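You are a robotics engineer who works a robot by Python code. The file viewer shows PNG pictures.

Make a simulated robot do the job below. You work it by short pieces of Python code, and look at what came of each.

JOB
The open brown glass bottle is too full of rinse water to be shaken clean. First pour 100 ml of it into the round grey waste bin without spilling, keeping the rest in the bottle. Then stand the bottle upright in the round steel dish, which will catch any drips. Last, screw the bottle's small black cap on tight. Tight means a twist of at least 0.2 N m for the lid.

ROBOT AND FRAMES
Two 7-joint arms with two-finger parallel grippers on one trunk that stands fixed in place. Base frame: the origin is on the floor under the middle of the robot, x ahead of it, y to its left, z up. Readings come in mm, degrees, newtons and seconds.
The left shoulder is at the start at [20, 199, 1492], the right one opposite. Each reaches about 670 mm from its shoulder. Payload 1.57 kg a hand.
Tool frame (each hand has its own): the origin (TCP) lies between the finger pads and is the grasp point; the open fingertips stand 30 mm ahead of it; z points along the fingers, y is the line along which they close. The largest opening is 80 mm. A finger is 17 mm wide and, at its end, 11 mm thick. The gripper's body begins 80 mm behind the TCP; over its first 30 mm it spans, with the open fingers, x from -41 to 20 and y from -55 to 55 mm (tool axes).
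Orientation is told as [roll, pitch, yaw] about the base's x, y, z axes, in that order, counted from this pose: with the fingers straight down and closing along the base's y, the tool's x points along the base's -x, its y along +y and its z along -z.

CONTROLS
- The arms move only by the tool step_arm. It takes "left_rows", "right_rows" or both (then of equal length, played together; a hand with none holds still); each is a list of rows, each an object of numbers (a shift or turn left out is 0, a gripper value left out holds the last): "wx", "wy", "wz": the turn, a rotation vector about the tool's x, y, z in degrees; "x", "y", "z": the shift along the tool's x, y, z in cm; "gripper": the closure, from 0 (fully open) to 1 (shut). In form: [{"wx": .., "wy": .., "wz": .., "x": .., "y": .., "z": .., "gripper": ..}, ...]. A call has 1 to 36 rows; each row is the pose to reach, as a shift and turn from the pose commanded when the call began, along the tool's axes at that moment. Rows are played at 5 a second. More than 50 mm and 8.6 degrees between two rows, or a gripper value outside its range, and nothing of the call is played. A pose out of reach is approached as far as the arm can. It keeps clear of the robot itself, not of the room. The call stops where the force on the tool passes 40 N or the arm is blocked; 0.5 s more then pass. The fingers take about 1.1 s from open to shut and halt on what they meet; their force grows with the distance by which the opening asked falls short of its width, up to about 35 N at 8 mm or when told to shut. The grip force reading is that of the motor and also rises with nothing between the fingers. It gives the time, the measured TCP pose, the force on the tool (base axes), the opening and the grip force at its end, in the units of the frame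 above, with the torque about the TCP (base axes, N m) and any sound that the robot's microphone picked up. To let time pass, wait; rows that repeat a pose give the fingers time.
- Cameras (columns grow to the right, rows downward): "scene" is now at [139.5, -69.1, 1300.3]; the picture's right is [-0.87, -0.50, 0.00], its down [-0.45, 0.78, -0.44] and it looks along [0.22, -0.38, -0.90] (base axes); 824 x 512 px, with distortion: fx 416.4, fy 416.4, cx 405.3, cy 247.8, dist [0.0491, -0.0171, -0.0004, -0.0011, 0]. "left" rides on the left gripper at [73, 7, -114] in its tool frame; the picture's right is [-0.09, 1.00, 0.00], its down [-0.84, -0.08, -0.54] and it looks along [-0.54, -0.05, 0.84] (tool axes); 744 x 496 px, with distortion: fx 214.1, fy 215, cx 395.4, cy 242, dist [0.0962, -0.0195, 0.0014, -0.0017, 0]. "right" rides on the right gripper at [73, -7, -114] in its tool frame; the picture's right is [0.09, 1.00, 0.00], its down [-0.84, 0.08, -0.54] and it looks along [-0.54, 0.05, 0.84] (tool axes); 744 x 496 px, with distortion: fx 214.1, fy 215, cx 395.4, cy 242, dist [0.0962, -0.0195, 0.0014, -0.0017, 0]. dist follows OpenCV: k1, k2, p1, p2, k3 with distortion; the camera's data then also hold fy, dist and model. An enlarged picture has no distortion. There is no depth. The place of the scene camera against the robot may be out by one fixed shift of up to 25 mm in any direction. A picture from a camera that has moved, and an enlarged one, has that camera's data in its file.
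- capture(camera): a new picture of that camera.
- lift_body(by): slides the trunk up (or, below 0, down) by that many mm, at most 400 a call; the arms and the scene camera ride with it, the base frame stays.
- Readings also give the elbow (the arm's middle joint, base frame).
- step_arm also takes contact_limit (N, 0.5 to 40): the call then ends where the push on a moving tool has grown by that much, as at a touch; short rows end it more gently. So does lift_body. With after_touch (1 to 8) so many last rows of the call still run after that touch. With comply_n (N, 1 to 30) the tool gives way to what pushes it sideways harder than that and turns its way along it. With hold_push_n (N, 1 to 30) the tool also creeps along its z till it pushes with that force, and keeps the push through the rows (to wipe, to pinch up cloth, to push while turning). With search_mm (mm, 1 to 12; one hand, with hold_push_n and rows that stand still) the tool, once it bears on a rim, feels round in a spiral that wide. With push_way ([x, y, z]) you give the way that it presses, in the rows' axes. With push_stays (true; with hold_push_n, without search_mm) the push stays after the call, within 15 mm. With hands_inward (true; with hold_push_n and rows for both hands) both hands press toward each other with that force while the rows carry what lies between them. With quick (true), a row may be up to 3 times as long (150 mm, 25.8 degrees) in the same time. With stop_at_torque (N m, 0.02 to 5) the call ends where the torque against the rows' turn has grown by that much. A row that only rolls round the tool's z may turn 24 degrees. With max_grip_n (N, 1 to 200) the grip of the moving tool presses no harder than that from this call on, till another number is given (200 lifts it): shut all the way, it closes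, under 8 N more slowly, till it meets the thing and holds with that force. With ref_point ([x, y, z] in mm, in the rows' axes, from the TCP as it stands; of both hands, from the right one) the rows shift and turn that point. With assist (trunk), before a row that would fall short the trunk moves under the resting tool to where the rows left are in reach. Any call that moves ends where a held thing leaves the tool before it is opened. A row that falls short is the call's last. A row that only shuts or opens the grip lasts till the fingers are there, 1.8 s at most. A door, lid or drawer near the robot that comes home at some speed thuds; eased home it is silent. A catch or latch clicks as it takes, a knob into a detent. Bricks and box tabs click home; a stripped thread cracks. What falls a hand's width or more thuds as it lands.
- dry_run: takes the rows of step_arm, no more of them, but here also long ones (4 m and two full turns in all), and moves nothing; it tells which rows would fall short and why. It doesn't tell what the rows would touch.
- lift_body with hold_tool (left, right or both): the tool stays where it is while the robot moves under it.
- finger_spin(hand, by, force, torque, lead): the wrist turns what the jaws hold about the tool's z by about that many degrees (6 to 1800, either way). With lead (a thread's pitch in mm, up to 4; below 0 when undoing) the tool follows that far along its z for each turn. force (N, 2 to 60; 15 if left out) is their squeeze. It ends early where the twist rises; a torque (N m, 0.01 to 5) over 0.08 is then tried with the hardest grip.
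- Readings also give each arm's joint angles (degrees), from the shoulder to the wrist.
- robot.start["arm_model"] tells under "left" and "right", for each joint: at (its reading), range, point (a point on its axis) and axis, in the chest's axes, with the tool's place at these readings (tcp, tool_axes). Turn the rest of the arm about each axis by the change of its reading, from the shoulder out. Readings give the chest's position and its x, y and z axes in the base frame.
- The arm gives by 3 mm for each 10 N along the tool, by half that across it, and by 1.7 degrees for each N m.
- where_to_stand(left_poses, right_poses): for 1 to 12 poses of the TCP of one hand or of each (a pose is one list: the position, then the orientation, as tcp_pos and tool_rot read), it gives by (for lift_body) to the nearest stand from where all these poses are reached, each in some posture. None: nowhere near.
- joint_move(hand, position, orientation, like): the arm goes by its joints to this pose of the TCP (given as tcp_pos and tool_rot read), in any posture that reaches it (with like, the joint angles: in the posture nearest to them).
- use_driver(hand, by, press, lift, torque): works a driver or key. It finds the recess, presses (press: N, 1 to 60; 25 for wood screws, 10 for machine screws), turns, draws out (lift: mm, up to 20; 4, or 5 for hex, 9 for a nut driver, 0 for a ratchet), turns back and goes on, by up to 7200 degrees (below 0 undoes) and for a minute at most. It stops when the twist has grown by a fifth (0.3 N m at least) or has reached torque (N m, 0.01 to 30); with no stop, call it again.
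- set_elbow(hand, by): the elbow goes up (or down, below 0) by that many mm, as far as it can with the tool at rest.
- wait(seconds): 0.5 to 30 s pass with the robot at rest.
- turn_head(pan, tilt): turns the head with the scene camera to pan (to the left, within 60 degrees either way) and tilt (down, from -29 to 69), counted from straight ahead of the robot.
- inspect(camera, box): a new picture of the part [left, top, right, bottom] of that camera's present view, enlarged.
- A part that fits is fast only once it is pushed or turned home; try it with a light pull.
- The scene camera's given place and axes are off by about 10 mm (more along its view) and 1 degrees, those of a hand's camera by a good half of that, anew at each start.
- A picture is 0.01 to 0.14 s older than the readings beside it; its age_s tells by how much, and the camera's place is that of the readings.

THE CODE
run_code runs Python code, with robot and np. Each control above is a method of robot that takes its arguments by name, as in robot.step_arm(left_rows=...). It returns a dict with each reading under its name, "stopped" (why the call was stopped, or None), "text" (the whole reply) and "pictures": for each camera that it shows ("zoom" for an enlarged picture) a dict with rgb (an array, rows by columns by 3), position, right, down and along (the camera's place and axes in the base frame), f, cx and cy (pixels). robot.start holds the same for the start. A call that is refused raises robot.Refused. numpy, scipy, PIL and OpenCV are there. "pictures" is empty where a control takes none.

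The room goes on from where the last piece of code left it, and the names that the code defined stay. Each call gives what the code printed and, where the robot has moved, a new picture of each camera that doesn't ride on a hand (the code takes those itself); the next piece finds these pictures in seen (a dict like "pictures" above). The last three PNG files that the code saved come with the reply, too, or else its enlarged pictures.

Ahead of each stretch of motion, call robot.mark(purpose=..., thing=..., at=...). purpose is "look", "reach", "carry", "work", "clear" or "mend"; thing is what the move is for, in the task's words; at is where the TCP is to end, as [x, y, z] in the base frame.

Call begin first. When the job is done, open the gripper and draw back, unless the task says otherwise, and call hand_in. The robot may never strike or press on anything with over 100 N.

Request:
begin()

```text
The code runs in /workdir/runs/start0.
time_s: 0.0
left_tcp_pos: [241.3, -11.9, 1128.6]
left_tool_rot: [0.0, 0.0, 0.0]
left_contact_force: [0.4, 0.6, 1.4]
left_moment: [-0.02, -0.01, 0.0]
left_grip_width: 80.1
left_grasp_force: 0.1
left_joint angles: [11.0, -12.9, -40.9, 97.8, -2.6, -114.6, 41.4]
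left_elbow: [83.4, 128.7, 1269.8]
right_tcp_pos: [226.4, -265.2, 1101.9]
right_tool_rot: [-0.1, 0.0, 0.1]
right_contact_force: [-1.0, -1.1, -0.5]
right_moment: [0.03, 0.0, -0.01]
right_grip_width: 79.9
right_grasp_force: 0.1
right_joint angles: [-5.9, 45.5, -16.5, 118.2, 40.7, -93.7, 30.8]
right_elbow: [30.5, -362.6, 1317.1]
trunk travel left (down, up): [-867.0, 373.0]
chest position: [0.4, 0.3, 1490.8]
chest axes: [[1.0, 0.0, 0.0], [0.0, 1.0, 0.0], [0.0, 0.0, 1.0]]
head pan, tilt: [-60.2, 63.9]
at 0 s; pictures: scene
```

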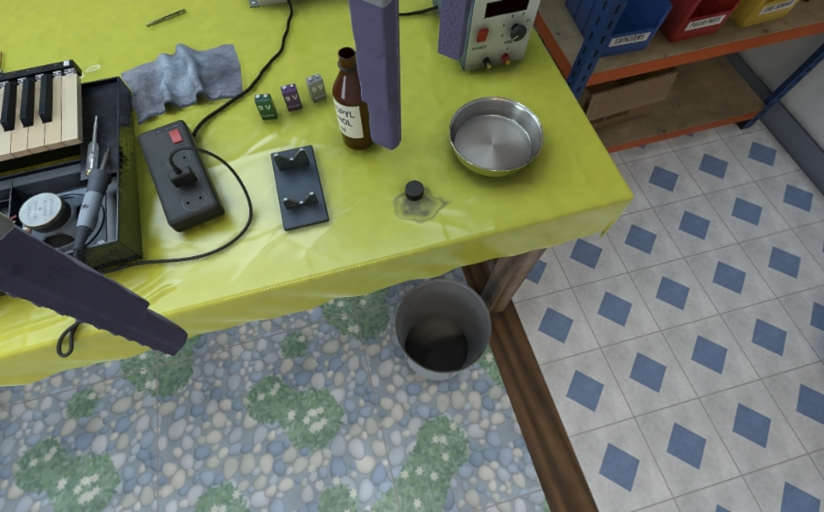

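```python
import json
from PIL import Image
s=robot.start
print(s.keys())
print(s['text'])
print(s['arm_model'])
p=s['pictures']['scene']
print({k:v for k,v in p.items() if k!='rgb'})
for c in ['left','right']:
    r=robot.capture(camera=c)
    print({k:v for k,v in r['pictures'][c].items() if k!='rgb'})
    Image.fromarray(r['pictures'][c]['rgb']).save(f'{c}0.png')
    globals()[c+'0']=r['pictures'][c]
```

```text
dict_keys(['stopped', 'text', 'time_s', 'left_tcp_pos', 'left_tool_rot', 'left_contact_force', 'left_moment', 'left_grip_width', 'left_grasp_force', 'left_joint angles', 'left_elbow', 'right_tcp_pos', 'right_tool_rot', 'right_contact_force', 'right_moment', 'right_grip_width', 'right_grasp_force', 'right_joint angles', 'right_elbow', 'trunk travel left (down, up)', 'chest position', 'chest axes', 'head pan, tilt', 'pictures', 'arm_model'])
time_s: 0.0
left_tcp_pos: [241.3, -11.9, 1128.6]
left_tool_rot: [0.0, 0.0, 0.0]
left_contact_force: [0.4, 0.6, 1.4]
left_moment: [-0.02, -0.01, 0.0]
left_grip_width: 80.1
left_grasp_force: 0.1
left_joint angles: [11.0, -12.9, -40.9, 97.8, -2.6, -114.6, 41.4]
left_elbow: [83.4, 128.7, 1269.8]
right_tcp_pos: [226.4, -265.2, 1101.9]
right_tool_rot: [-0.1, 0.0, 0.1]
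right_contact_force: [-1.0, -1.1, -0.5]
right_moment: [0.03, 0.0, -0.01]
right_grip_width: 79.9
right_grasp_force: 0.1
right_joint angles: [-5.9, 45.5, -16.5, 118.2, 40.7, -93.7, 30.8]
right_elbow: [30.5, -362.6, 1317.1]
trunk travel left (down, up): [-867.0, 373.0]
chest position: [0.4, 0.3, 1490.8]
chest axes: [[1.0, 0.0, 0.0], [0.0, 1.0, 0.0], [0.0, 0.0, 1.0]]
head pan, tilt: [-60.2, 63.9]
{'left': {'at': [11.01, -12.91, -40.88, 97.84, -2.57, -114.56, 41.4], 'range': [[-66.0, 170.0], [-23.0, 147.0], [-147.0, 147.0], [2.0, 144.0], [-164.0, 164.0], [-115.0, 115.0], [-172.0, 172.0]], 'point': [[20.0, 137.8, 0.0], [20.0, 198.9, 0.0], [33.4, 182.9, -68.7], [83.3, 128.8, -221.3], [138.8, 78.2, -215.8], [241.3, -12.1, -153.3], [241.3, -12.1, -208.3]], 'axis': [[0.0, -1.0, 0.0], [0.9816, 0.0, 0.191], [-0.1862, 0.2234, 0.9568], [-0.6747, -0.737, 0.0407], [-0.6822, 0.6015, -0.4157], [-0.6614, -0.7501, 0.0], [0.0, 0.0, 1.0]], 'slides': [False, False, False, False, False, False, False], 'tcp': [241.3, -12.1, -363.3], 'tool_axes': [[-1.0, 0.0001, 0.0], [0.0001, 1.0, 0.0], [0.0, 0.0, -1.0]]}, 'right': {'at': [-5.92, 45.54, -16.52, 118.18, 40.71, -93.68, 30.85], 'range': [[-66.0, 170.0], [-23.0, 147.0], [-147.0, 147.0], [2.0, 144.0], [-164.0, 164.0], [-115.0, 115.0], [-172.0, 172.0]], 'point': [[20.0, -137.8, 0.0], [20.0, -198.9, 0.0], [14.8, -250.2, -50.0], [27.2, -364.5, -174.5], [97.5, -342.3, -189.8], [226.1, -265.3, -180.2], [226.1, -265.3, -235.2]], 'axis': [[0.0, -1.0, 0.0], [-0.9947, 0.0, 0.1031], [-0.0722, -0.7138, -0.6966], [0.3534, -0.6714, 0.6514], [0.8562, 0.5127, 0.0639], [0.5137, -0.858, 0.0006], [0.0, -0.0007, -1.0]], 'slides': [False, False, False, False, False, False, False], 'tcp': [226.1, -265.4, -390.2], 'tool_axes': [[-1.0, -0.0011, 0.0], [-0.0011, 1.0, -0.0007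], [0.0, -0.0007, -1.0]]}}
{'position': array([ 139.5,  -69.1, 1300.3]), 'right': array([-0.8674, -0.4976,  0.    ]), 'down': array([-0.4467,  0.7788, -0.4403]), 'along': array([ 0.2191, -0.382 , -0.8978]), 'f': 416.4, 'cx': 405.3, 'cy': 247.8, 'fy': 416.4, 'dist': array([ 0.0491, -0.0171, -0.0004, -0.0011,  0.    ]), 'model': 'radial', 'age_s': 0.034}
{'position': array([ 169. ,   -4.2, 1242.2]), 'right': array([ 9.220e-02,  9.957e-01, -1.000e-04]), 'down': array([ 0.8374, -0.0774,  0.5412]), 'along': array([ 0.5388, -0.05  , -0.8409]), 'f': 214.1, 'cx': 395.4, 'cy': 242.0, 'fy': 215.0, 'dist': array([ 0.0962, -0.0195,  0.0014, -0.0017,  0.    ]), 'model': 'radial', 'age_s': 0.024}
{'position': array([ 153. , -271.6, 1218.1]), 'right': array([-9.430e-02,  9.955e-01,  1.000e-04]), 'down': array([0.8358, 0.0791, 0.5433]), 'along': array([ 0.5408,  0.0513, -0.8395]), 'f': 214.1, 'cx': 395.4, 'cy': 242.0, 'fy': 215.0, 'dist': array([ 0.0962, -0.0195,  0.0014, -0.0017,  0.    ]), 'model': 'radial', 'age_s': 0.032}
at 0 s; pictures: left0.png, right0.png
```

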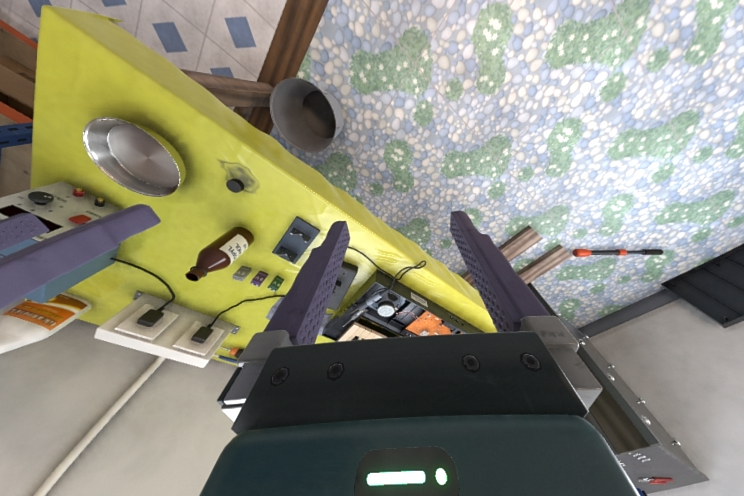

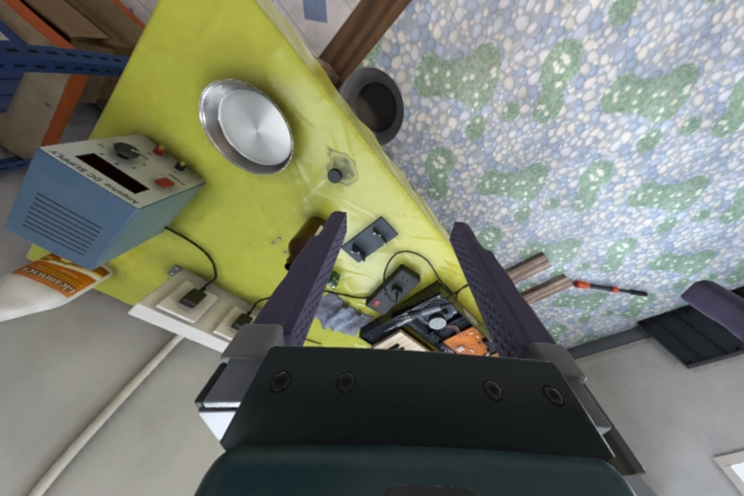

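```python
import cv2
scene0=s['pictures']['scene']
def ray(p,u,v):
    fx=p['f']; fy=p.get('fy',fx)
    K=np.array([[fx,0,p['cx']],[0,fy,p['cy']],[0,0,1]],float)
    d=p.get('dist',None)
    if d is None: d=np.zeros(5)
    xy=cv2.undistortPointsIter(np.array([[[u,v]]],float),K,np.array(d,float),None,None,(3,100,1e-9))[0,0]
    r=xy[0]*np.array(p['right'])+xy[1]*np.array(p['down'])+np.array(p['along'])
    return np.array(p['position'],float), r/np.linalg.norm(r)
def proj(p,X):
    X=np.atleast_2d(np.array(X,float))-np.array(p['position'])
    R=np.array([p['right'],p['down'],p['along']],float)
    fx=p['f']; fy=p.get('fy',fx)
    K=np.array([[fx,0,p['cx']],[0,fy,p['cy']],[0,0,1]],float)
    d=p.get('dist',None)
    if d is None: d=np.zeros(5)
    uv,_=cv2.projectPoints(X@R.T,np.zeros(3),np.zeros(3),K,np.array(d,float))
    return uv[:,0,:]
def tri(obs):
    A=np.zeros((3,3));b=np.zeros(3);rs=[]
    for p,u,v in obs:
        o,d=ray(p,u,v);M=np.eye(3)-np.outer(d,d);A+=M;b+=M@o;rs.append((o,M))
    X=np.linalg.solve(A,b)
    return X.round(1),[round(float(np.linalg.norm(M@(X-o))),1) for o,M in rs]
def onz(p,u,v,z):
    o,d=ray(p,u,v);return o+d*(z-o[2])/d[2]
Z={}
def zoom(cam,box,name):
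    r=robot.inspect(camera=cam,box=box)
    p=r['pictures']['zoom'];Z[name]=p
    Image.fromarray(p['rgb']).save(name+'.png')
    print(name,p['rgb'].shape,p['f'],p['cx'],p['cy'])
    return p
zoom('scene',[300,30,560,240],'zs1')
zoom('left',[70,90,290,300],'zl1')
zoom('right',[180,60,420,300],'zr1')
```

```text
zs1 (511, 824, 3) 1026.2 351.5 530.0
zl1 (500, 744, 3) 536.4 861.2 359.8
zr1 (500, 744, 3) 466.4 563.0 375.5
at 0 s; pictures: zs1.png, zl1.png, zr1.png
```

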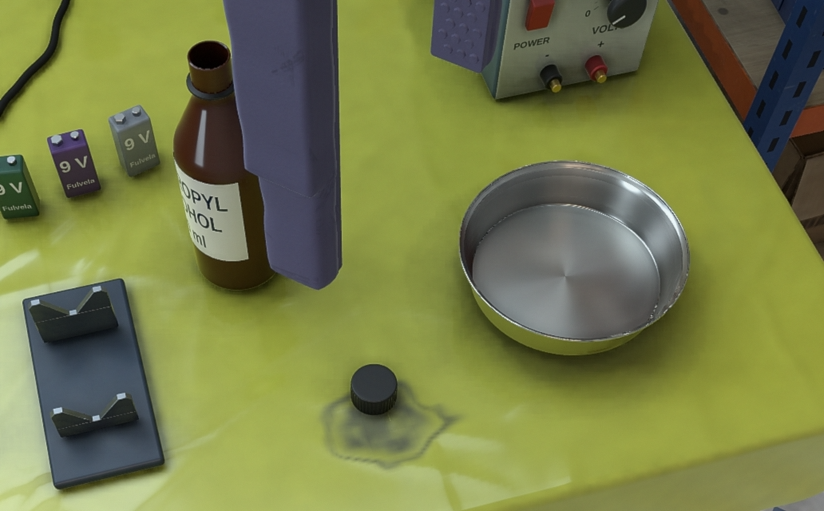

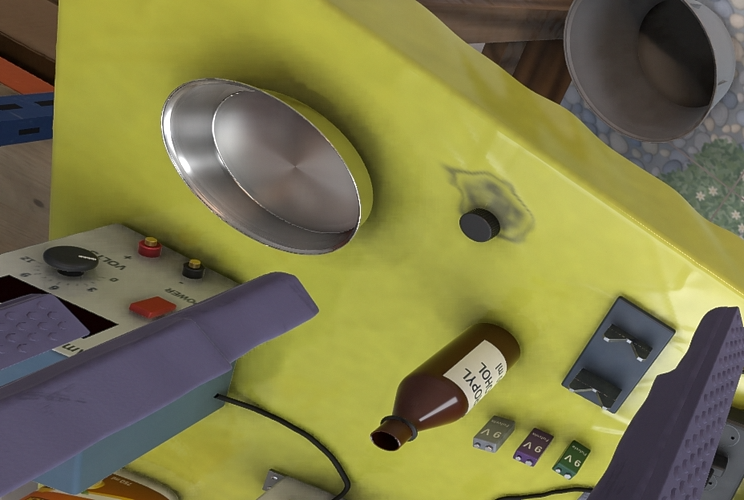

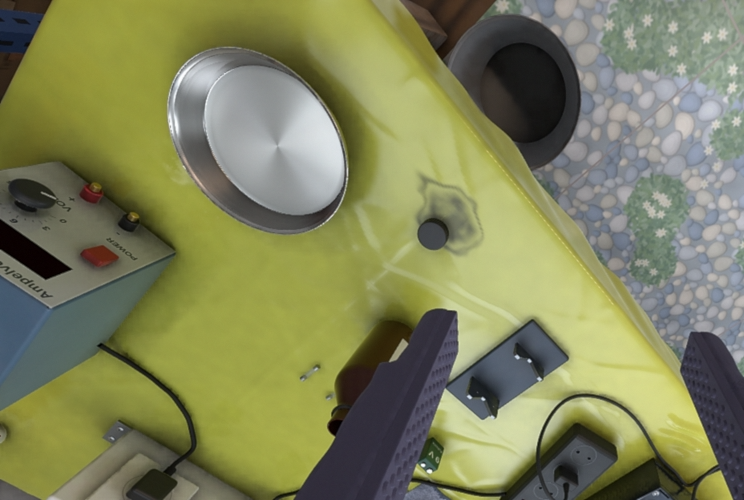

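```python
zs,zl,zr=Z['zs1'],Z['zl1'],Z['zr1']
print('cap top',tri([(zs,373.5,383),(zl,478,226),(zr,432.5,235)]))
print('cap top SL',tri([(zs,373.5,383),(zl,478,226)]))
print('cap top LR',tri([(zl,478,226),(zr,432.5,235)]))
print('cap top SR',tri([(zs,373.5,383),(zr,432.5,235)]))
print('dish c',tri([(zs,567,275),(zl,297,166),(zr,278,146.5)]))
print('dish c LR',tri([(zl,297,166),(zr,278,146.5)]))
print('mouth',tri([(zs,208.5,54),(zl,386,440)]))
print('red term',tri([(zs,600,76),(zl,151,241),(zr,96,187)]))
print('blk term',tri([(zs,556,86),(zl,194.5,263.5),(zr,133.5,217)]))
print('bin',tri([(scene0,443,325),(left0,303,115),(right0,372,106)]))
zoom('scene',[380,260,520,400],'zs2')
zoom('left',[250,60,370,170],'zl2')
zoom('right',[320,50,430,160],'zr2')
```

```text
cap top (array([ 307.3, -393.2,  743.3]), [12.5, 7.9, 5.4])
cap top SL (array([ 334.7, -452.4,  658.9]), [8.0, 8.0])
cap top LR (array([ 307.2, -394. ,  729.3]), [0.5, 0.5])
cap top SR (array([ 297. , -381.3,  781.6]), [6.5, 6.5])
dish c (array([ 237.5, -530.6,  745.1]), [13.9, 9.4, 5.3])
dish c LR (array([ 237.6, -537. ,  725.6]), [0.8, 0.8])
mouth (array([ 481.1, -498.5,  851.2]), [10.0, 10.0])
red term (array([ 290.3, -708.2,  752.2]), [15.3, 8.8, 7.3])
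blk term (array([ 316. , -685.7,  750.2]), [14.3, 8.1, 6.9])
bin (array([ 190.6, -352. ,  300.4]), [9.8, 5.0, 7.5])
zs2 (511, 824, 3) 1529.1 248.4 -44.7
zl2 (500, 744, 3) 1033.4 764.7 831.5
zr2 (500, 744, 3) 1058.8 469.1 895.3
at 0 s; pictures: zs2.png, zl2.png, zr2.png
```

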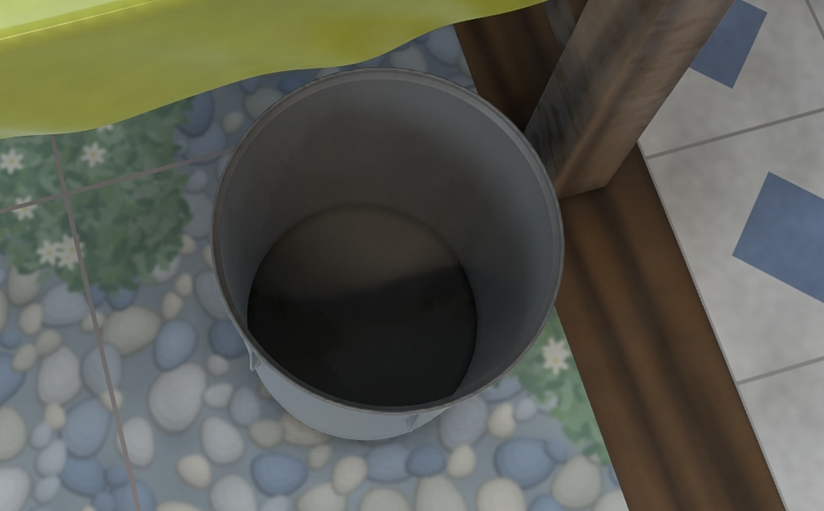

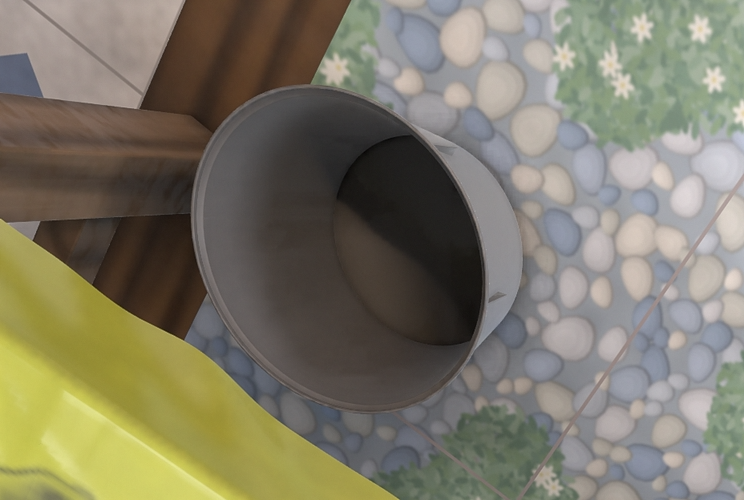

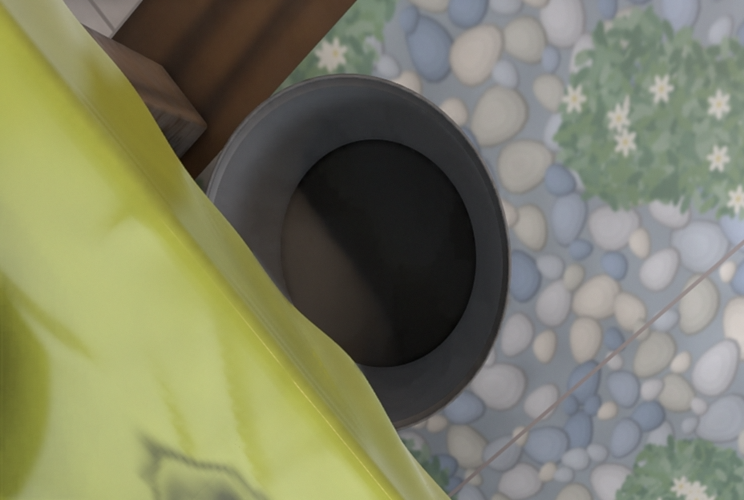

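```python
def grab(cam,box):
    return robot.inspect(camera=cam,box=box)['pictures']['zoom']
tiles={'scene':[], 'left':[], 'right':[]}
for x in range(0,824-200,200):
    for y in range(0,512-120,125):
        tiles['scene'].append(grab('scene',[x,y,x+224,y+137]))
for c in ['left','right']:
    for x in range(0,600,170):
        for y in range(0,300,115):
            tiles[c].append(grab(c,[x,y,x+190,y+127]))
def ortho(ts,z,x0,x1,y0,y1,res):
    # image: up=+x, left=+y
    xs=np.arange(x1,x0,-res);ys=np.arange(y1,y0,-res)
    X,Y=np.meshgrid(xs,ys,indexing='ij')
    P=np.stack([X,Y,np.full_like(X,z)],-1).astype(float)
    out=np.zeros(X.shape+(3,),np.uint8);best=np.full(X.shape,-1.0)
    for p in ts:
        Q=(P-p['position'])@np.array([p['right'],p['down'],p['along']]).T
        u=Q[...,0]/Q[...,2]*p['f']+p['cx'];v=Q[...,1]/Q[...,2]*p.get('fy',p['f'])+p['cy']
        h,w=p['rgb'].shape[:2]
        m=np.minimum(np.minimum(u,w-1-u),np.minimum(v,h-1-v));m[Q[...,2]<=0]=-9
        im=cv2.remap(p['rgb'],u.astype(np.float32),v.astype(np.float32),cv2.INTER_LINEAR)
        k=(m>best)&(m>0);out[k]=im[k];best[k]=m[k]
    return out
for c in tiles:
    o=ortho(tiles[c],720,-50,800,-900,100,1.0)
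    Image.fromarray(o).save(f'o_{c}.png')
print({k:v for k,v in tiles['left'][0].items() if k!='rgb'})
```

```text
{'position': array([ 169. ,   -4.2, 1242.2]), 'right': array([ 9.220e-02,  9.957e-01, -1.000e-04]), 'down': array([ 0.8374, -0.0774,  0.5412]), 'along': array([ 0.5388, -0.05  , -0.8409]), 'f': 871.0, 'cx': 1494.8, 'cy': 919.4, 'age_s': 0.024}
at 0 s; pictures: o_scene.png, o_left.png, o_right.png
```

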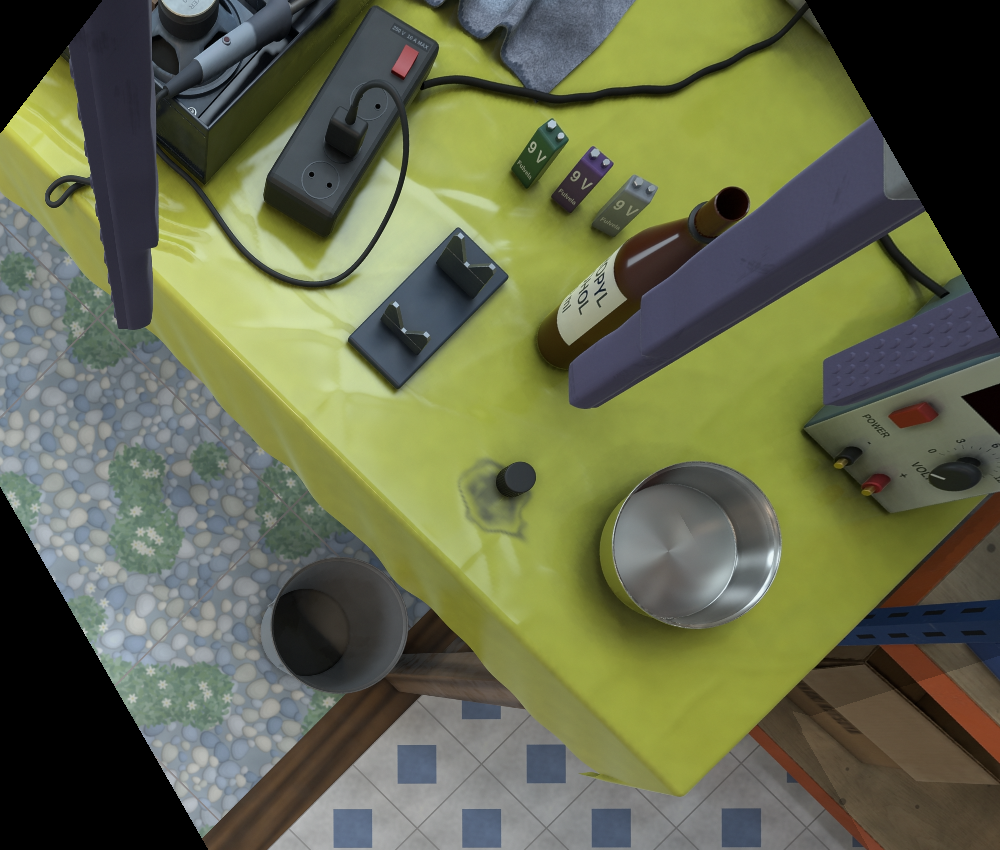

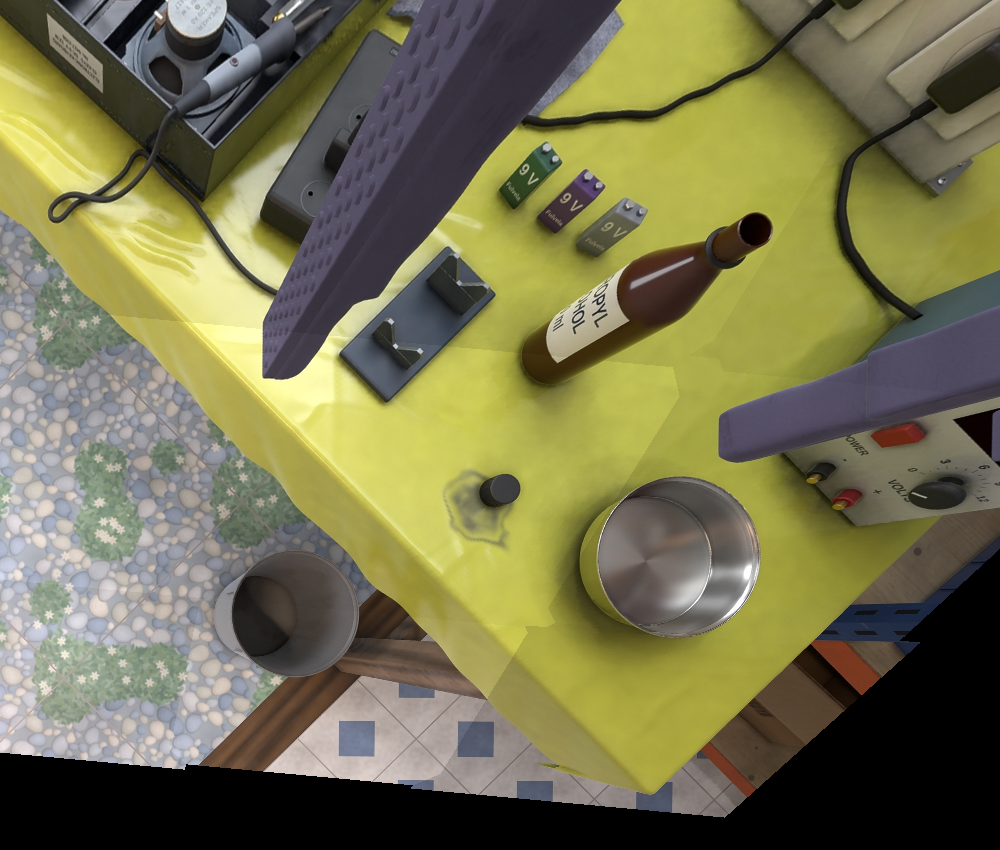

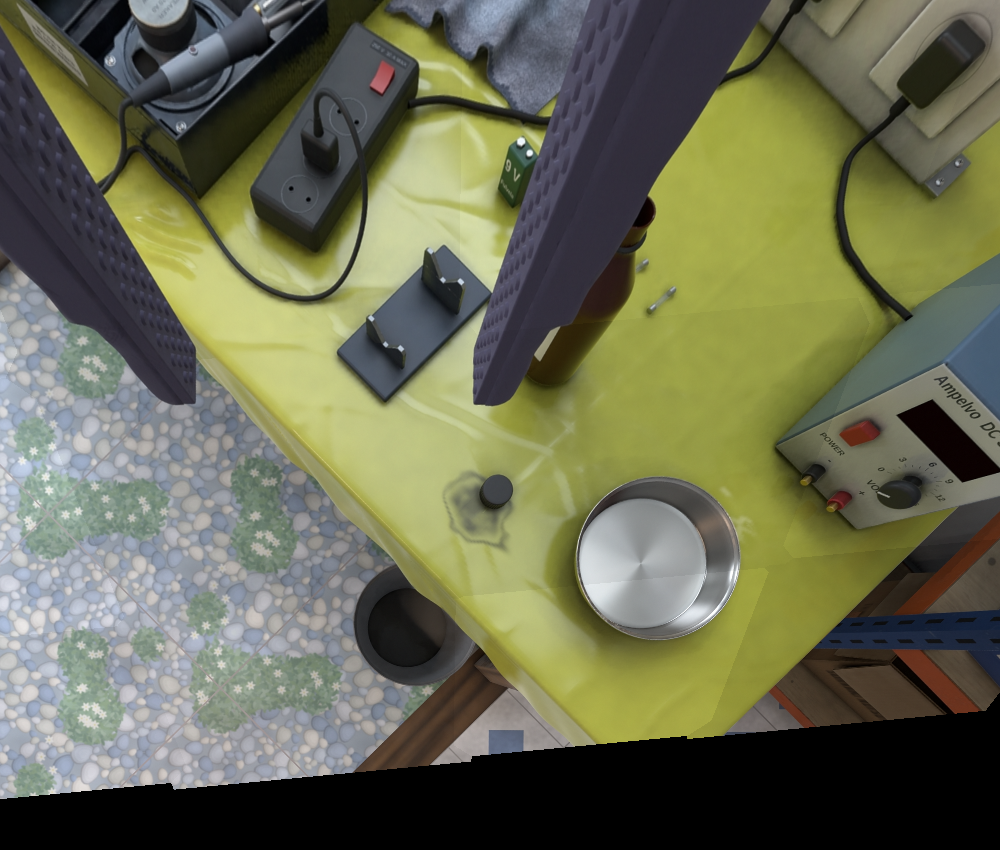

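```python
from scipy.spatial.transform import Rotation as Rot
from scipy.optimize import least_squares
cams0={'scene':scene0,'left':left0,'right':right0}
sift=cv2.SIFT_create(contrastThreshold=0.02)
def matches(z,x0,x1,y0,y1,res,gate):
    F={}
    for c in tiles:
        o=ortho(tiles[c],z,x0,x1,y0,y1,res)
        g=cv2.cvtColor(o,cv2.COLOR_RGB2GRAY)
        kp,de=sift.detectAndCompute(g,None)
        P=np.array([[x1-k.pt[1]*res,y1-k.pt[0]*res,z] for k in kp]);F[c]=(P,de)
    out=[]
    for a,b in [('scene','left'),('scene','right'),('left','right')]:
        m=cv2.BFMatcher().knnMatch(F[a][1],F[b][1],k=2);n=0
        for m1,m2 in m:
            Pa,Pb=F[a][0][m1.queryIdx],F[b][0][m1.trainIdx]
            if m1.distance<0.65*m2.distance and np.linalg.norm(Pa-Pb)<gate:
                out.append((a,b,Pa,Pb));n+=1
        print(z,a,b,n)
    return out
mf=matches(0,-500,1300,-700,900,2.0,70)
mt=matches(720,-50,800,-900,100,0.8,45)
def camfix(x,c):
    i=['scene','left','right'].index(c)*6
    return x[i:i+3],Rot.from_rotvec(np.radians(x[i+3:i+6])).as_matrix()
def res(x,show=False):
    fx={c:camfix(x,c) for c in cams0};r=[]
    def rr(c,P):
        o=cams0[c]['position'];d=fx[c][1]@(P-o);return o+fx[c][0],d/np.linalg.norm(d)
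    for a,b,Pa,Pb in mf:
        oa,da=rr(a,Pa);ob,db=rr(b,Pb)
        r+=list(((oa-da*oa[2]/da[2])-(ob-db*ob[2]/db[2]))[:2]/2.0)
    n1=len(r)
    for a,b,Pa,Pb in mt:
        oa,da=rr(a,Pa);ob,db=rr(b,Pb)
        n=np.cross(ob-oa,da);n/=np.linalg.norm(n);r.append(n@db*650/0.7)
    if show: print(np.median(np.abs(r[:n1]))*2,np.median(np.abs(r[n1:]))*.7)
    sig=np.array([18]*3+[.7]*3+([3.5]*3+[.4]*3)*2)
    return np.r_[r,x/sig]
sol=least_squares(res,np.zeros(18),loss='soft_l1');res(sol.x,True)
print(sol.x.reshape(3,6).round(2))
print(np.sqrt(np.diag(np.linalg.inv(sol.jac.T@sol.jac))).reshape(3,6).round(2))
cal=sol.x
```

```text
0 scene left 366
0 scene right 264
0 left right 865
720 scene left 696
720 scene right 73
720 left right 29
0.1423628663625891 0.08584440441422678
[[-5.410e+00  3.390e+00 -2.353e+01  6.100e-01  1.600e-01 -4.600e-01]
 [-9.800e-01 -1.400e-01  9.700e-01  5.100e-01  6.300e-01  4.000e-02]
 [ 1.200e+00  2.000e-02 -7.100e+00  2.900e-01  5.500e-01  2.100e-01]]
[[2.67 2.59 3.58 0.09 0.09 0.28]
 [2.71 2.5  3.49 0.09 0.09 0.28]
 [2.72 2.5  3.42 0.07 0.08 0.28]]
at 0 s; pictures: none, as the robot has not moved
```

```python
R0=np.diag([-1.,1,-1])
def toolR(rpy): return Rot.from_euler('xyz',rpy,degrees=True).as_matrix()@R0
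def rpy_of(R): return Rot.from_matrix(R@R0.T).as_euler('xyz',degrees=True)
# corrections expressed in each camera's own axes, so that they ride with it
corr={}
for c,p in cams0.items():
    A=np.array([p['right'],p['down'],p['along']]).T
    t,Rm=camfix(cal,c); corr[c]=(A.T@t,A.T@Rm@A)
def fix(p,c):
    q=dict(p);A=np.array([p['right'],p['down'],p['along']]).T
    q['position']=p['position']+A@corr[c][0];B=A@corr[c][1]
    q['right'],q['down'],q['along']=B.T;return q
zs,zl,zr=fix(Z['zs1'],'scene'),fix(Z['zl1'],'left'),fix(Z['zr1'],'right')
print('cap top',tri([(zs,373.5,383),(zl,478,226),(zr,432.5,235)]))
print('dish c',tri([(zs,567,275),(zl,297,166),(zr,278,146.5)]))
print('mouth',tri([(zs,208.5,54),(zl,386,440)]))
print('red term',tri([(zs,600,76),(zl,151,241),(zr,96,187)]))
pts=[]
for a,b,Pa,Pb in mt:
    ua=proj(cams0[a],Pa)[0];ub=proj(cams0[b],Pb)[0]
    X,e=tri([(fix(cams0[a],a),*ua),(fix(cams0[b],b),*ub)])
    if e[0]<.3 and 'right' in (a,b): pts.append(X)
pts=np.array(pts);print(np.sort(pts[:,2]))
zoom('left',[180,220,262,288],'zl3')
zoom('scene',[300,40,400,156],'zs3')
zoom('scene',[380,165,450,220],'zs4')
```

```text
cap top (array([ 301.6, -389.4,  727.4]), [1.5, 1.2, 0.4])
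dish c (array([ 231.7, -529.4,  725.9]), [1.6, 1.1, 0.9])
mouth (array([ 439.2, -445.5,  878.7]), [0.7, 0.7])
red term (array([ 284.1, -705.4,  734.3]), [0.7, 0.6, 0.1])
[477.6 514.7 517.9 708.  709.2 711.8 712.9 714.  714.1 714.1 714.2 714.3
 714.7 714.9 714.9 714.9 715.  715.  715.  715.  715.1 715.2 715.2 715.2
 715.3 715.3 715.5 715.5 715.5 715.6 715.6 715.6 715.9 715.9 716.1 716.1
 716.1 716.3 716.3 716.6 716.6 716.6 716.6 717.  717.1 717.3 717.3 717.5
 718.2 719.4 719.8 720.5 721.1 726.1 735.4 736.5 736.6 745.2 745.3 745.3
 745.5 745.9 746.  746.4 746.4 746.4 746.5 746.7 747.2 747.6 756.8 760.8
 774.2 774.3 774.6 774.7 787.8 787.8]
zl3 (500, 744, 3) 1641.0 1632.1 163.0
zs3 (511, 824, 3) 1864.7 657.7 919.6
zs4 (511, 824, 3) 3882.1 321.4 770.2
at 0 s; pictures: zl3.png, zs3.png, zs4.png
```

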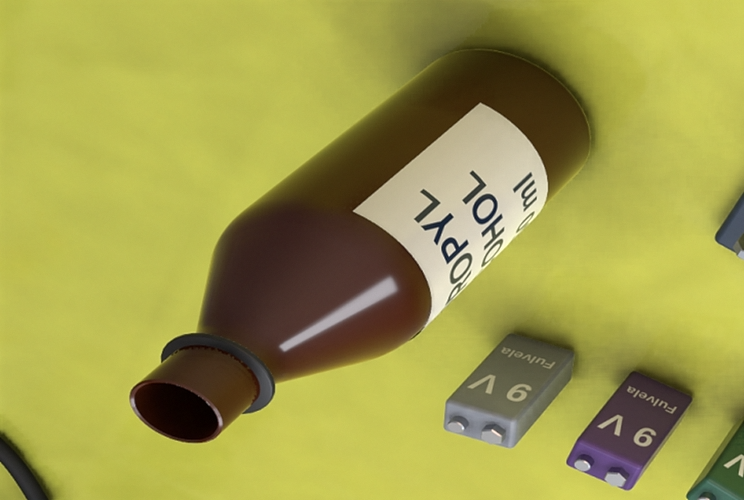

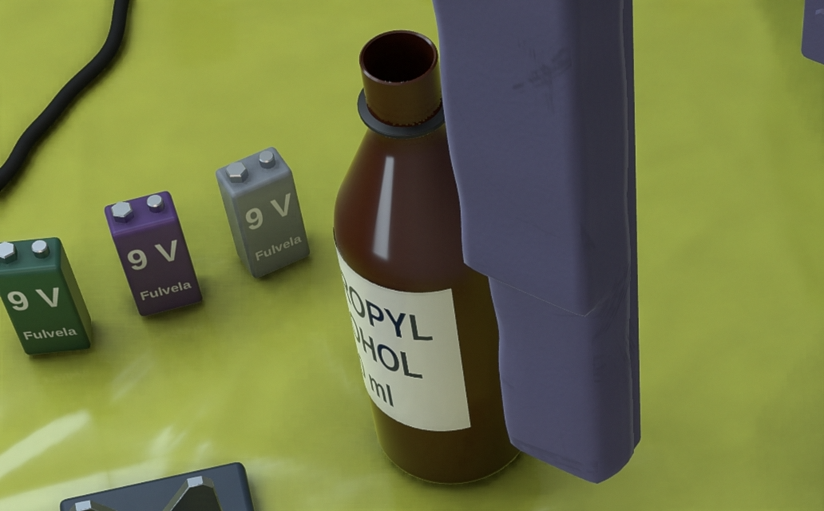

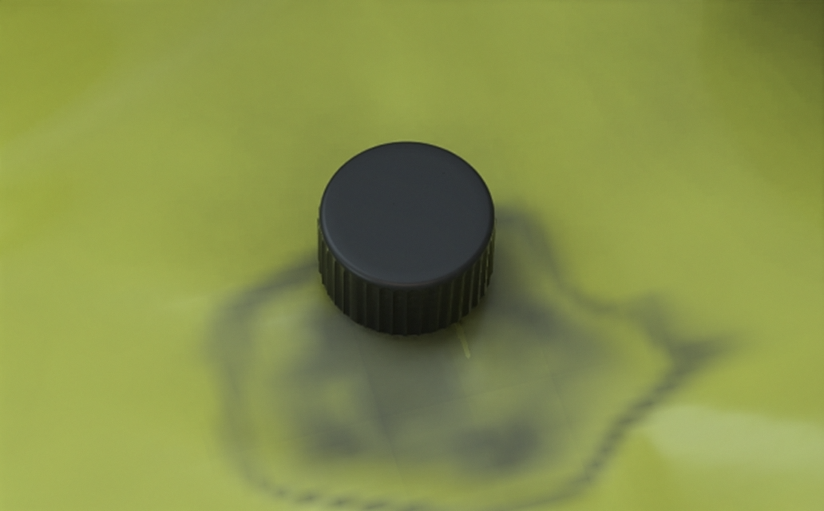

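```python
def fitcirc(obs,x0,fixz=None):
    def f(x):
        z=x[2] if fixz is None else fixz
        r=[]
        for p,pp in obs:
            for u,v in pp:
                P=onz(p,u,v,z);r.append(np.hypot(*(P[:2]-x[:2]))-x[3])
        return np.r_[r,(x[2]-x0[2])*1e-4]
    so=least_squares(f,x0);return so.x.round(1),np.abs(so.fun).max().round(2)
zl3,zs3,zs4=fix(Z['zl3'],'left'),fix(Z['zs3'],'scene'),fix(Z['zs4'],'scene')
zs2,zl2,zr2=fix(Z['zs2'],'scene'),fix(Z['zl2'],'left'),fix(Z['zr2'],'right')
print('mouth',fitcirc([(zl3,[(130,397),(150,381),(185,387),(215,409),(223,427),(200,442),(165,436),(140,417)]),(zs3,[(360,58),(372,38),(400,30),(428,39),(438,56),(425,77),(398,85),(370,76)])],[439,-445,878,12]))
print('base',fitcirc([(zl3,[(455,51),(480,48),(520,56),(555,77),(580,105),(591,135)]),(zs3,[(382,452),(400,472),(440,484),(480,479),(510,462)])],[439,-445,716,28]))
print('cap top',fitcirc([(zs4,[(320,214),(345,163),(408,141),(470,163),(495,214),(470,267),(408,289),(345,266)])],[301,-389,731,14],731))
print('cap bot',fitcirc([(zs4,[(322,280),(340,312),(370,329),(408,335),(450,325),(480,299),(491,272)])],[301,-389,715,14],715))
print('dish rim',fitcirc([(zs,[(460,250),(490,187),(570,160),(650,190),(690,262),(660,320),(585,343),(500,313)]),(zl,[(161,120),(205,78),(280,103),(340,160),(361,218),(315,254),(240,232),(180,175)]),(zr,[(167,105),(225,47),(290,72),(335,122),(349,175),(290,234),(225,212),(180,155)])],[235,-535,755,75]))
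print('dish floor',fitcirc([(zs,[(472,270),(500,222),(565,204),(630,227),(659,280),(640,325)]),(zl,[(213,125),(225,96),(240,181),(290,222),(335,232)]),(zr,[(204,115),(215,80),(250,65),(230,180),(295,215),(335,197)])],[235,-535,718,62]))
print('bin rim',fitcirc([(zs2,[(212,240),(260,112),(380,67),(500,113),(564,245),(520,358),(400,413),(270,362)]),(zl2,[(191,210),(230,115),(310,84),(410,122),(470,205),(488,285),(450,380),(370,413),(270,380),(210,295)]),(zr2,[(215,170),(260,105),(340,73),(440,108),(500,200),(509,265),(480,360),(420,420)])],[190,-350,300,115]))
print('bin floor',fitcirc([(zs2,[(247,315),(280,235),(360,202),(440,232),(477,315)]),(zl2,[(332,220),(350,165),(400,135),(360,300),(450,345)]),(zr2,[(282,245),(310,168),(370,140),(440,170),(476,255),(450,335),(385,366)])],[190,-350,5,95]))
```

```text
mouth (array([ 436.7, -441.9,  882.3,   11.6]), np.float64(0.52))
base (array([ 435.9, -440.3,  720.5,   29.5]), np.float64(0.4))
cap top (array([ 301.2, -388.9,  731. ,   14.7]), np.float64(0.07))
cap bot (array([ 301.8, -389.7,  715. ,   14.8]), np.float64(0.23))
dish rim (array([ 231. , -527.1,  758.4,   73.6]), np.float64(2.23))
dish floor (array([ 231.7, -530.9,  724.8,   62.8]), np.float64(2.95))
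bin rim (array([ 190.6, -350.7,  266. ,  118.6]), np.float64(3.58))
bin floor (array([ 190.4, -348.5,   18. ,   94. ]), np.float64(2.9))
at 0 s; pictures: none, as the robot has not moved
```

```python
for T in [3,3,3]:
    r=robot.wait(seconds=T)
    print(r['time_s'],r['right_contact_force'],r['right_moment'],r['left_contact_force'],r['left_moment'])
print(r['text'])
for nm,p,uv in [('leg',zs2,(607,186)),('leg',zs2,(562,198)),('leg',zr2,(206,127)),('leg',zl2,(195,118))]:
    print(nm,onz(p,*uv,0).round())
def overlay(p,prof,base,axis=np.array([0,0,1.]),name='ov.png',sc=2):
    im=cv2.resize(p['rgb'],None,fx=sc,fy=sc,interpolation=cv2.INTER_CUBIC)
    e1=np.cross(axis,[0.3,1,0.1]);e1/=np.linalg.norm(e1);e2=np.cross(axis,e1)
    a=np.linspace(0,2*np.pi,60)
    for h,r_ in prof:
        P=np.array(base)+axis*h+r_*(np.outer(np.cos(a),e1)+np.outer(np.sin(a),e2))
        cv2.polylines(im,[((proj(p,P)+.5)*sc-.5).round().astype(np.int32)],True,(0,255,255),1)
    Image.fromarray(im).save(name)
prof=[(0,28),(5,29.5),(30,29.5),(65,29.5),(100,29.5),(110,29.5),(147,13),(149,14.5),(167,11.6)]
overlay(zl3,prof,[436.4,-441.3,715],name='ov1.png');overlay(zs3,prof,[436.4,-441.3,715],name='ov2.png')
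```

```text
3.0 [1.0, 0.8, 0.5] [-0.01, 0.0, 0.01] [0.0, 0.9, 0.7] [0.0, -0.03, 0.0]
6.0 [-0.1, 0.2, 0.1] [-0.03, 0.01, 0.0] [-0.2, 0.2, -0.9] [0.01, -0.04, 0.01]
9.0 [-0.2, -0.3, -0.4] [-0.02, -0.01, 0.01] [0.7, -0.2, 0.1] [-0.01, -0.03, 0.01]
time_s: 9.0
left_tcp_pos: [241.3, -11.9, 1128.6]
left_tool_rot: [0.0, 0.0, 0.0]
left_contact_force: [0.7, -0.2, 0.1]
left_mean force: [-0.02, -0.05, 0.04]
left_moment: [-0.01, -0.03, 0.01]
left_grip_width: 80.1
left_grasp_force: 0.3
left_joint angles: [11.0, -12.9, -40.9, 97.8, -2.6, -114.6, 41.4]
left_elbow: [83.4, 128.7, 1269.8]
right_tcp_pos: [226.4, -265.2, 1101.9]
right_tool_rot: [-0.1, 0.0, 0.1]
right_contact_force: [-0.2, -0.3, -0.4]
right_mean force: [0.02, -0.01, -0.05]
right_moment: [-0.02, -0.01, 0.01]
right_grip_width: 79.9
right_grasp_force: 0.1
right_joint angles: [-5.9, 45.5, -16.5, 118.2, 40.7, -93.7, 30.8]
right_elbow: [30.5, -362.6, 1317.1]
trunk travel left (down, up): [-867.0, 373.0]
chest position: [0.4, 0.3, 1490.8]
chest axes: [[1.0, 0.0, 0.0], [0.0, 1.0, 0.0], [0.0, 0.0, 1.0]]
head pan, tilt: [-60.2, 63.9]
leg [  58. -554.    0.]
leg [  88. -526.    0.]
leg [ 102. -514.    0.]
leg [  63. -550.    0.]
at 9 s; pictures: scene, ov1.png, ov2.png
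```

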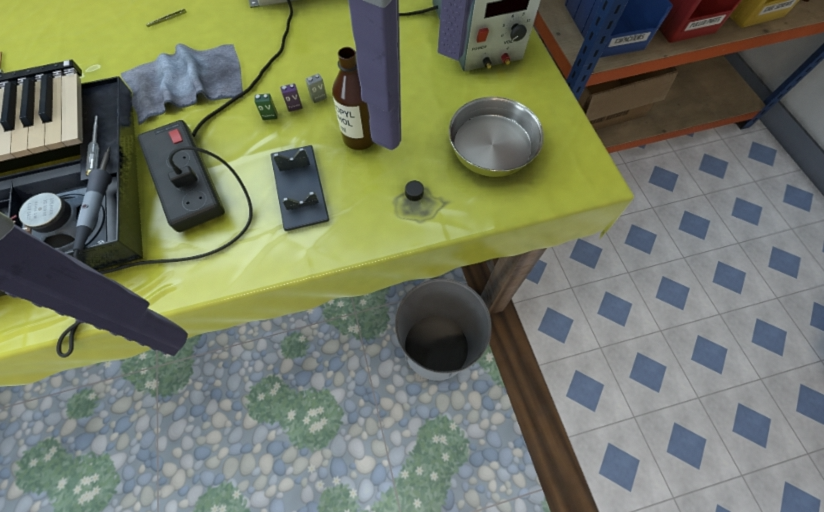

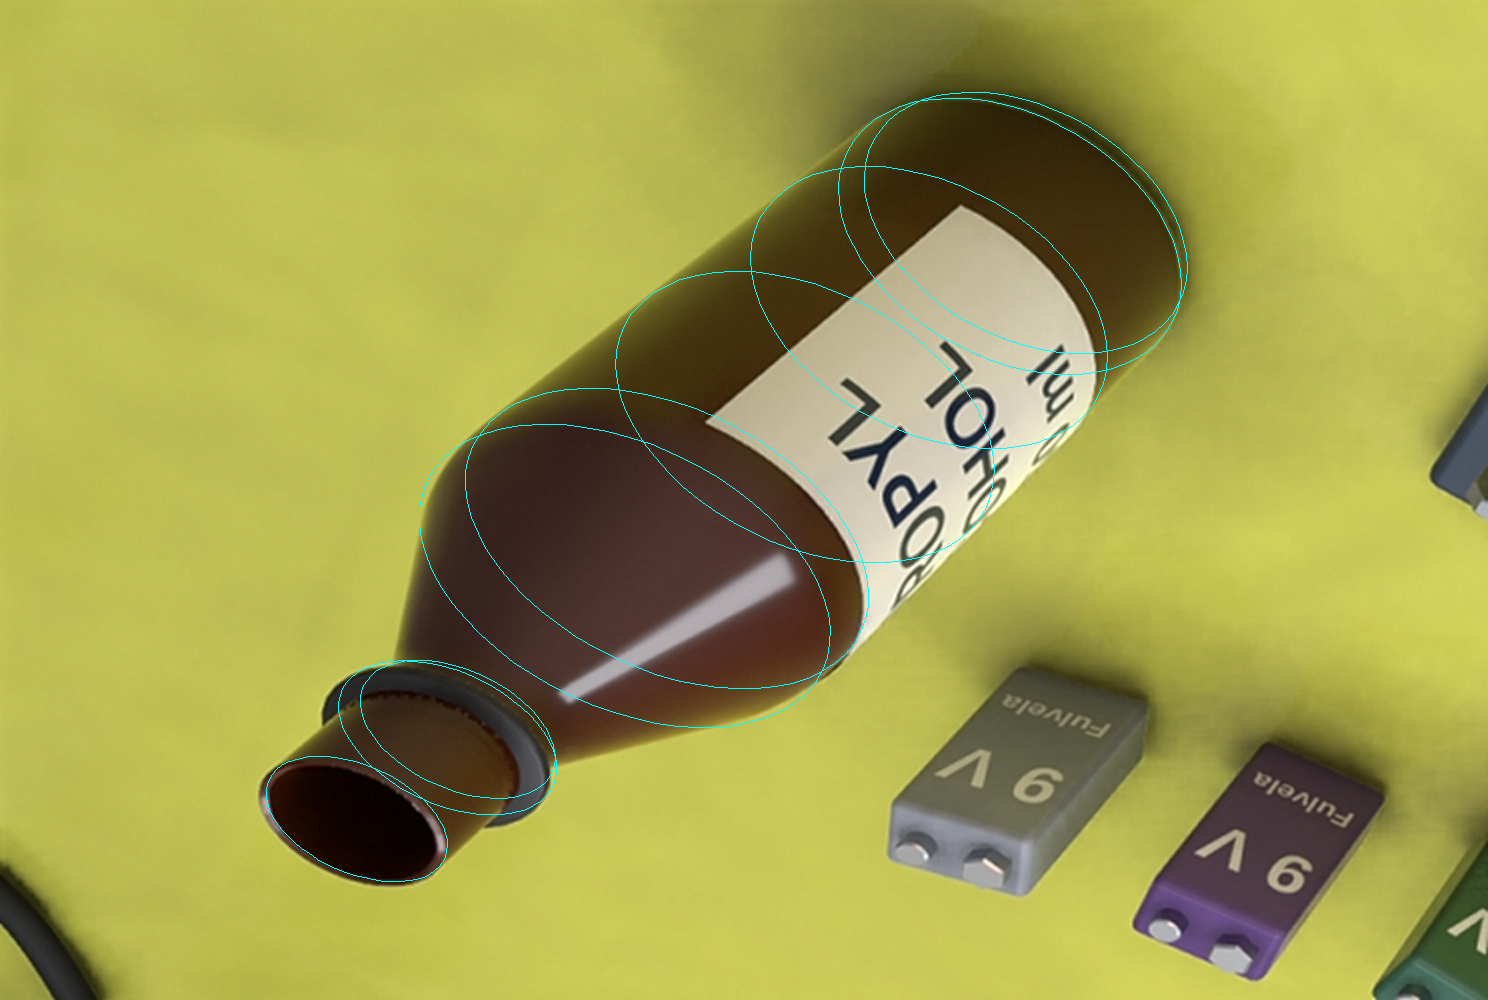

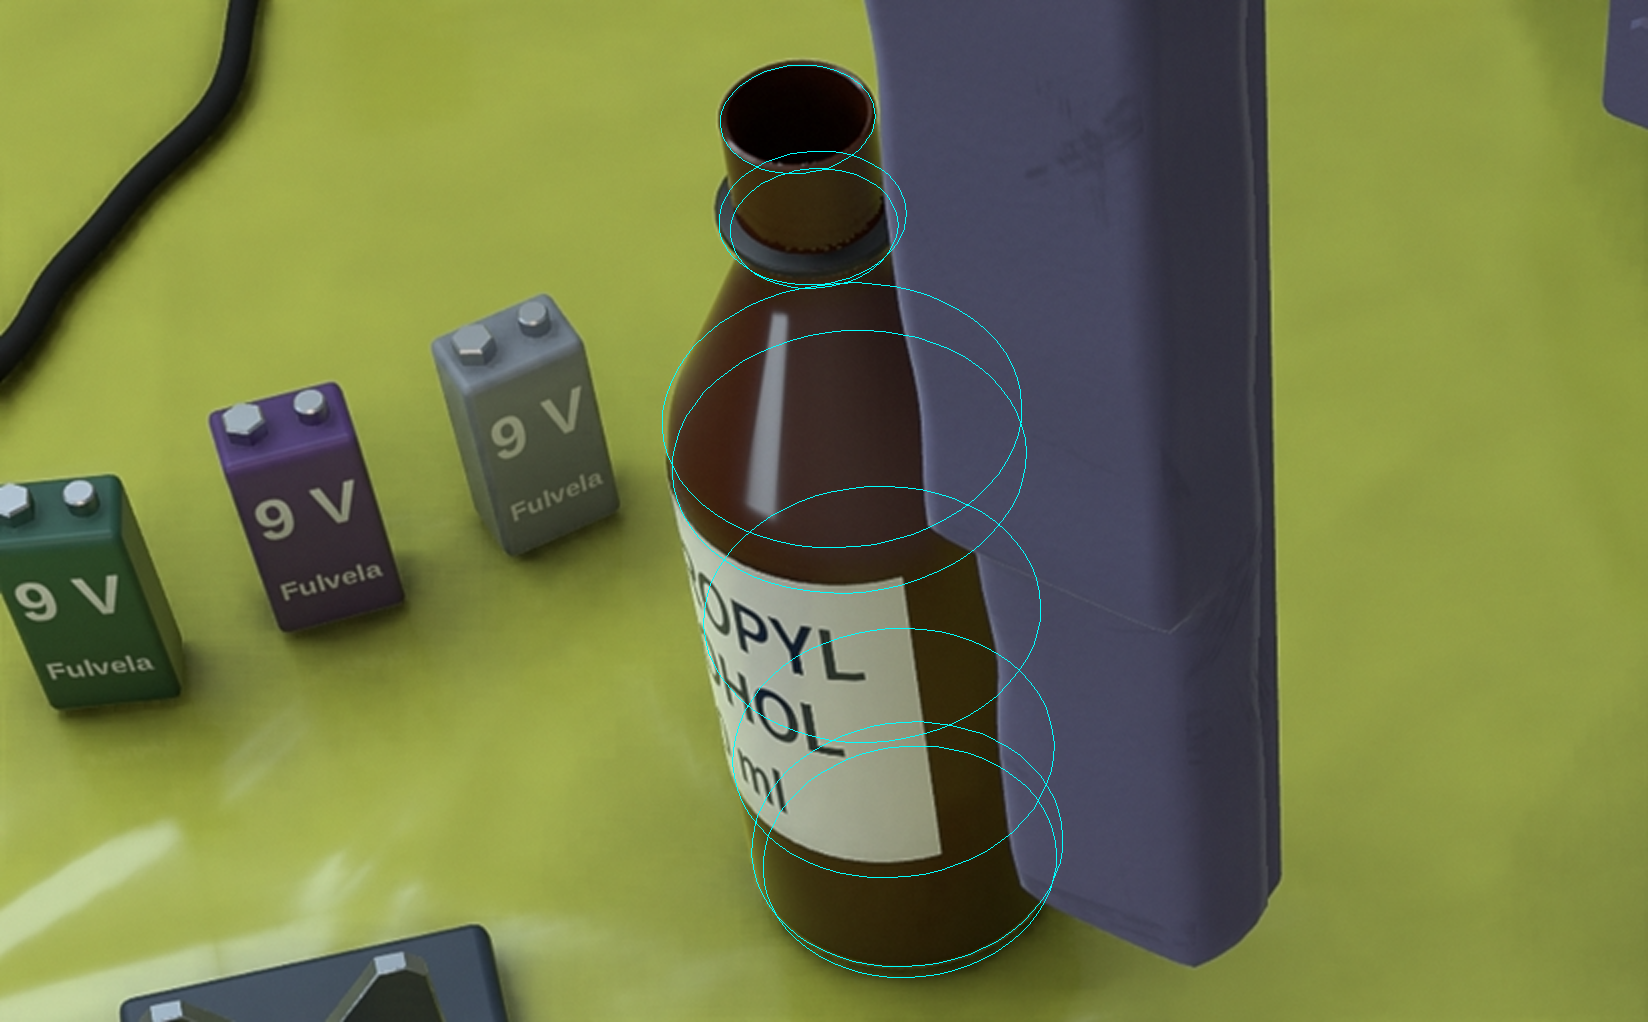

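```python
from scipy.spatial.transform import Slerp
from scipy.interpolate import PchipInterpolator
last=r
def cur(): return np.array(last['right_tcp_pos'],float),toolR(last['right_tool_rot'])
def Rz(a): return Rot.from_euler('z',a,degrees=True).as_matrix()
def Rax(ax,a): return Rot.from_rotvec(np.radians(a)*np.array(ax,float)/np.linalg.norm(ax)).as_matrix()
def side(az,dn): return toolR([0,-(90-dn),az])
def mkrows(poses,grip=None,base=None):
    p0,Rr=base if base else cur();rows=[]
    for i,(p,R) in enumerate(poses):
        d=Rr.T@(np.array(p)-p0)/10;w=np.degrees(Rot.from_matrix(Rr.T@R).as_rotvec())
        row=dict(x=d[0],y=d[1],z=d[2],wx=w[0],wy=w[1],wz=w[2]);row={k:float(v) for k,v in row.items()}
        if grip is not None: row['gripper']=float(grip if np.isscalar(grip) else grip[i])
        rows.append(row)
    return rows
def path(wps,mm=35,deg=6,n=None,start=None):
    W=[start if start else cur()]+[(np.array(p,float),R) for p,R in wps]
    c=[0]
    for (p,R),(q,S) in zip(W,W[1:]):
        c.append(c[-1]+max(np.linalg.norm(q-p)/mm,np.degrees(Rot.from_matrix(R.T@S).magnitude())/deg,1e-3))
    c=np.array(c);P=PchipInterpolator(c,np.array([w[0] for w in W]));S=Slerp(c,Rot.from_matrix([w[1] for w in W]))
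    if n is None: n=int(np.ceil(c[-1]*1.1))+3
    v=np.minimum(np.minimum(np.arange(n)+.6,np.arange(n)[::-1]+.6)/3,1);t=np.cumsum(v)/v.sum()*c[-1];t=np.minimum(t,c[-1])
    return [(P(x),S(x).as_matrix()) for x in t]
def rep(r):
    global last;last=r
    print(r['time_s'],'stop',r['stopped'],'| p',r['right_tcp_pos'],r['right_tool_rot'],'F',r['right_contact_force'],'mean',r.get('right_mean force'),'M',r['right_moment'],'w',r['right_grip_width'],r['right_grasp_force'],'\n  q',r['right_joint angles'],'elb',r['right_elbow'],'chest',r['chest position'])
    for l in r['text'].split('\n'):
        if not l.startswith(('left_','right_','time_s','trunk travel','chest','head')): print('  >>',l)
    return r
def go(poses,grip=None,base=None,**kw): return rep(robot.step_arm(right_rows=mkrows(poses,grip,base),**kw))
AM=s['arm_model']['right']
def fk(q):
    R=np.eye(3);t=np.zeros(3);pts=[]
    for i in range(7):
        p=np.array(AM['point'][i]);pts.append(R@p+t)
        Ri=Rax(AM['axis'][i],q[i]-AM['at'][i]);t=t+R@(p-Ri@p);R=R@Ri
    return R@np.array(AM['tcp'])+t,R@np.array(AM['tool_axes']).T,pts
print(side(-30,30).round(2))
B0=np.array([436.4,-441.3,715.])
def wts(ps,hand='right'):
    r=robot.where_to_stand(**{hand+'_poses':[list(map(float,p))+list(map(float,rpy_of(R))) for p,R in ps]});print(r['text'])
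wts([(B0+[0,0,72],side(-30,30)),([231,-528,800],side(-58,30)),([301,-389,735],side(-30,90)),([231,-528,900],side(-30,90))])
wts([([231,-510,810],side(-72,10))],'left')
up=np.array([0,0,330])
d=robot.dry_run(right_rows=mkrows([(np.array([358,-396,825])+up,side(-30,30)),(B0+[0,0,72]+up,side(-30,30))]));print(d['text'],d.keys())
```

```text
[[-0.43  0.5   0.75]
 [ 0.25  0.87 -0.43]
 [-0.87  0.   -0.5 ]]
by: -400.0
by: None
every row is in reach dict_keys(['stopped', 'text', 'every row is in reach', 'pictures'])
at 9 s; pictures: scene
```

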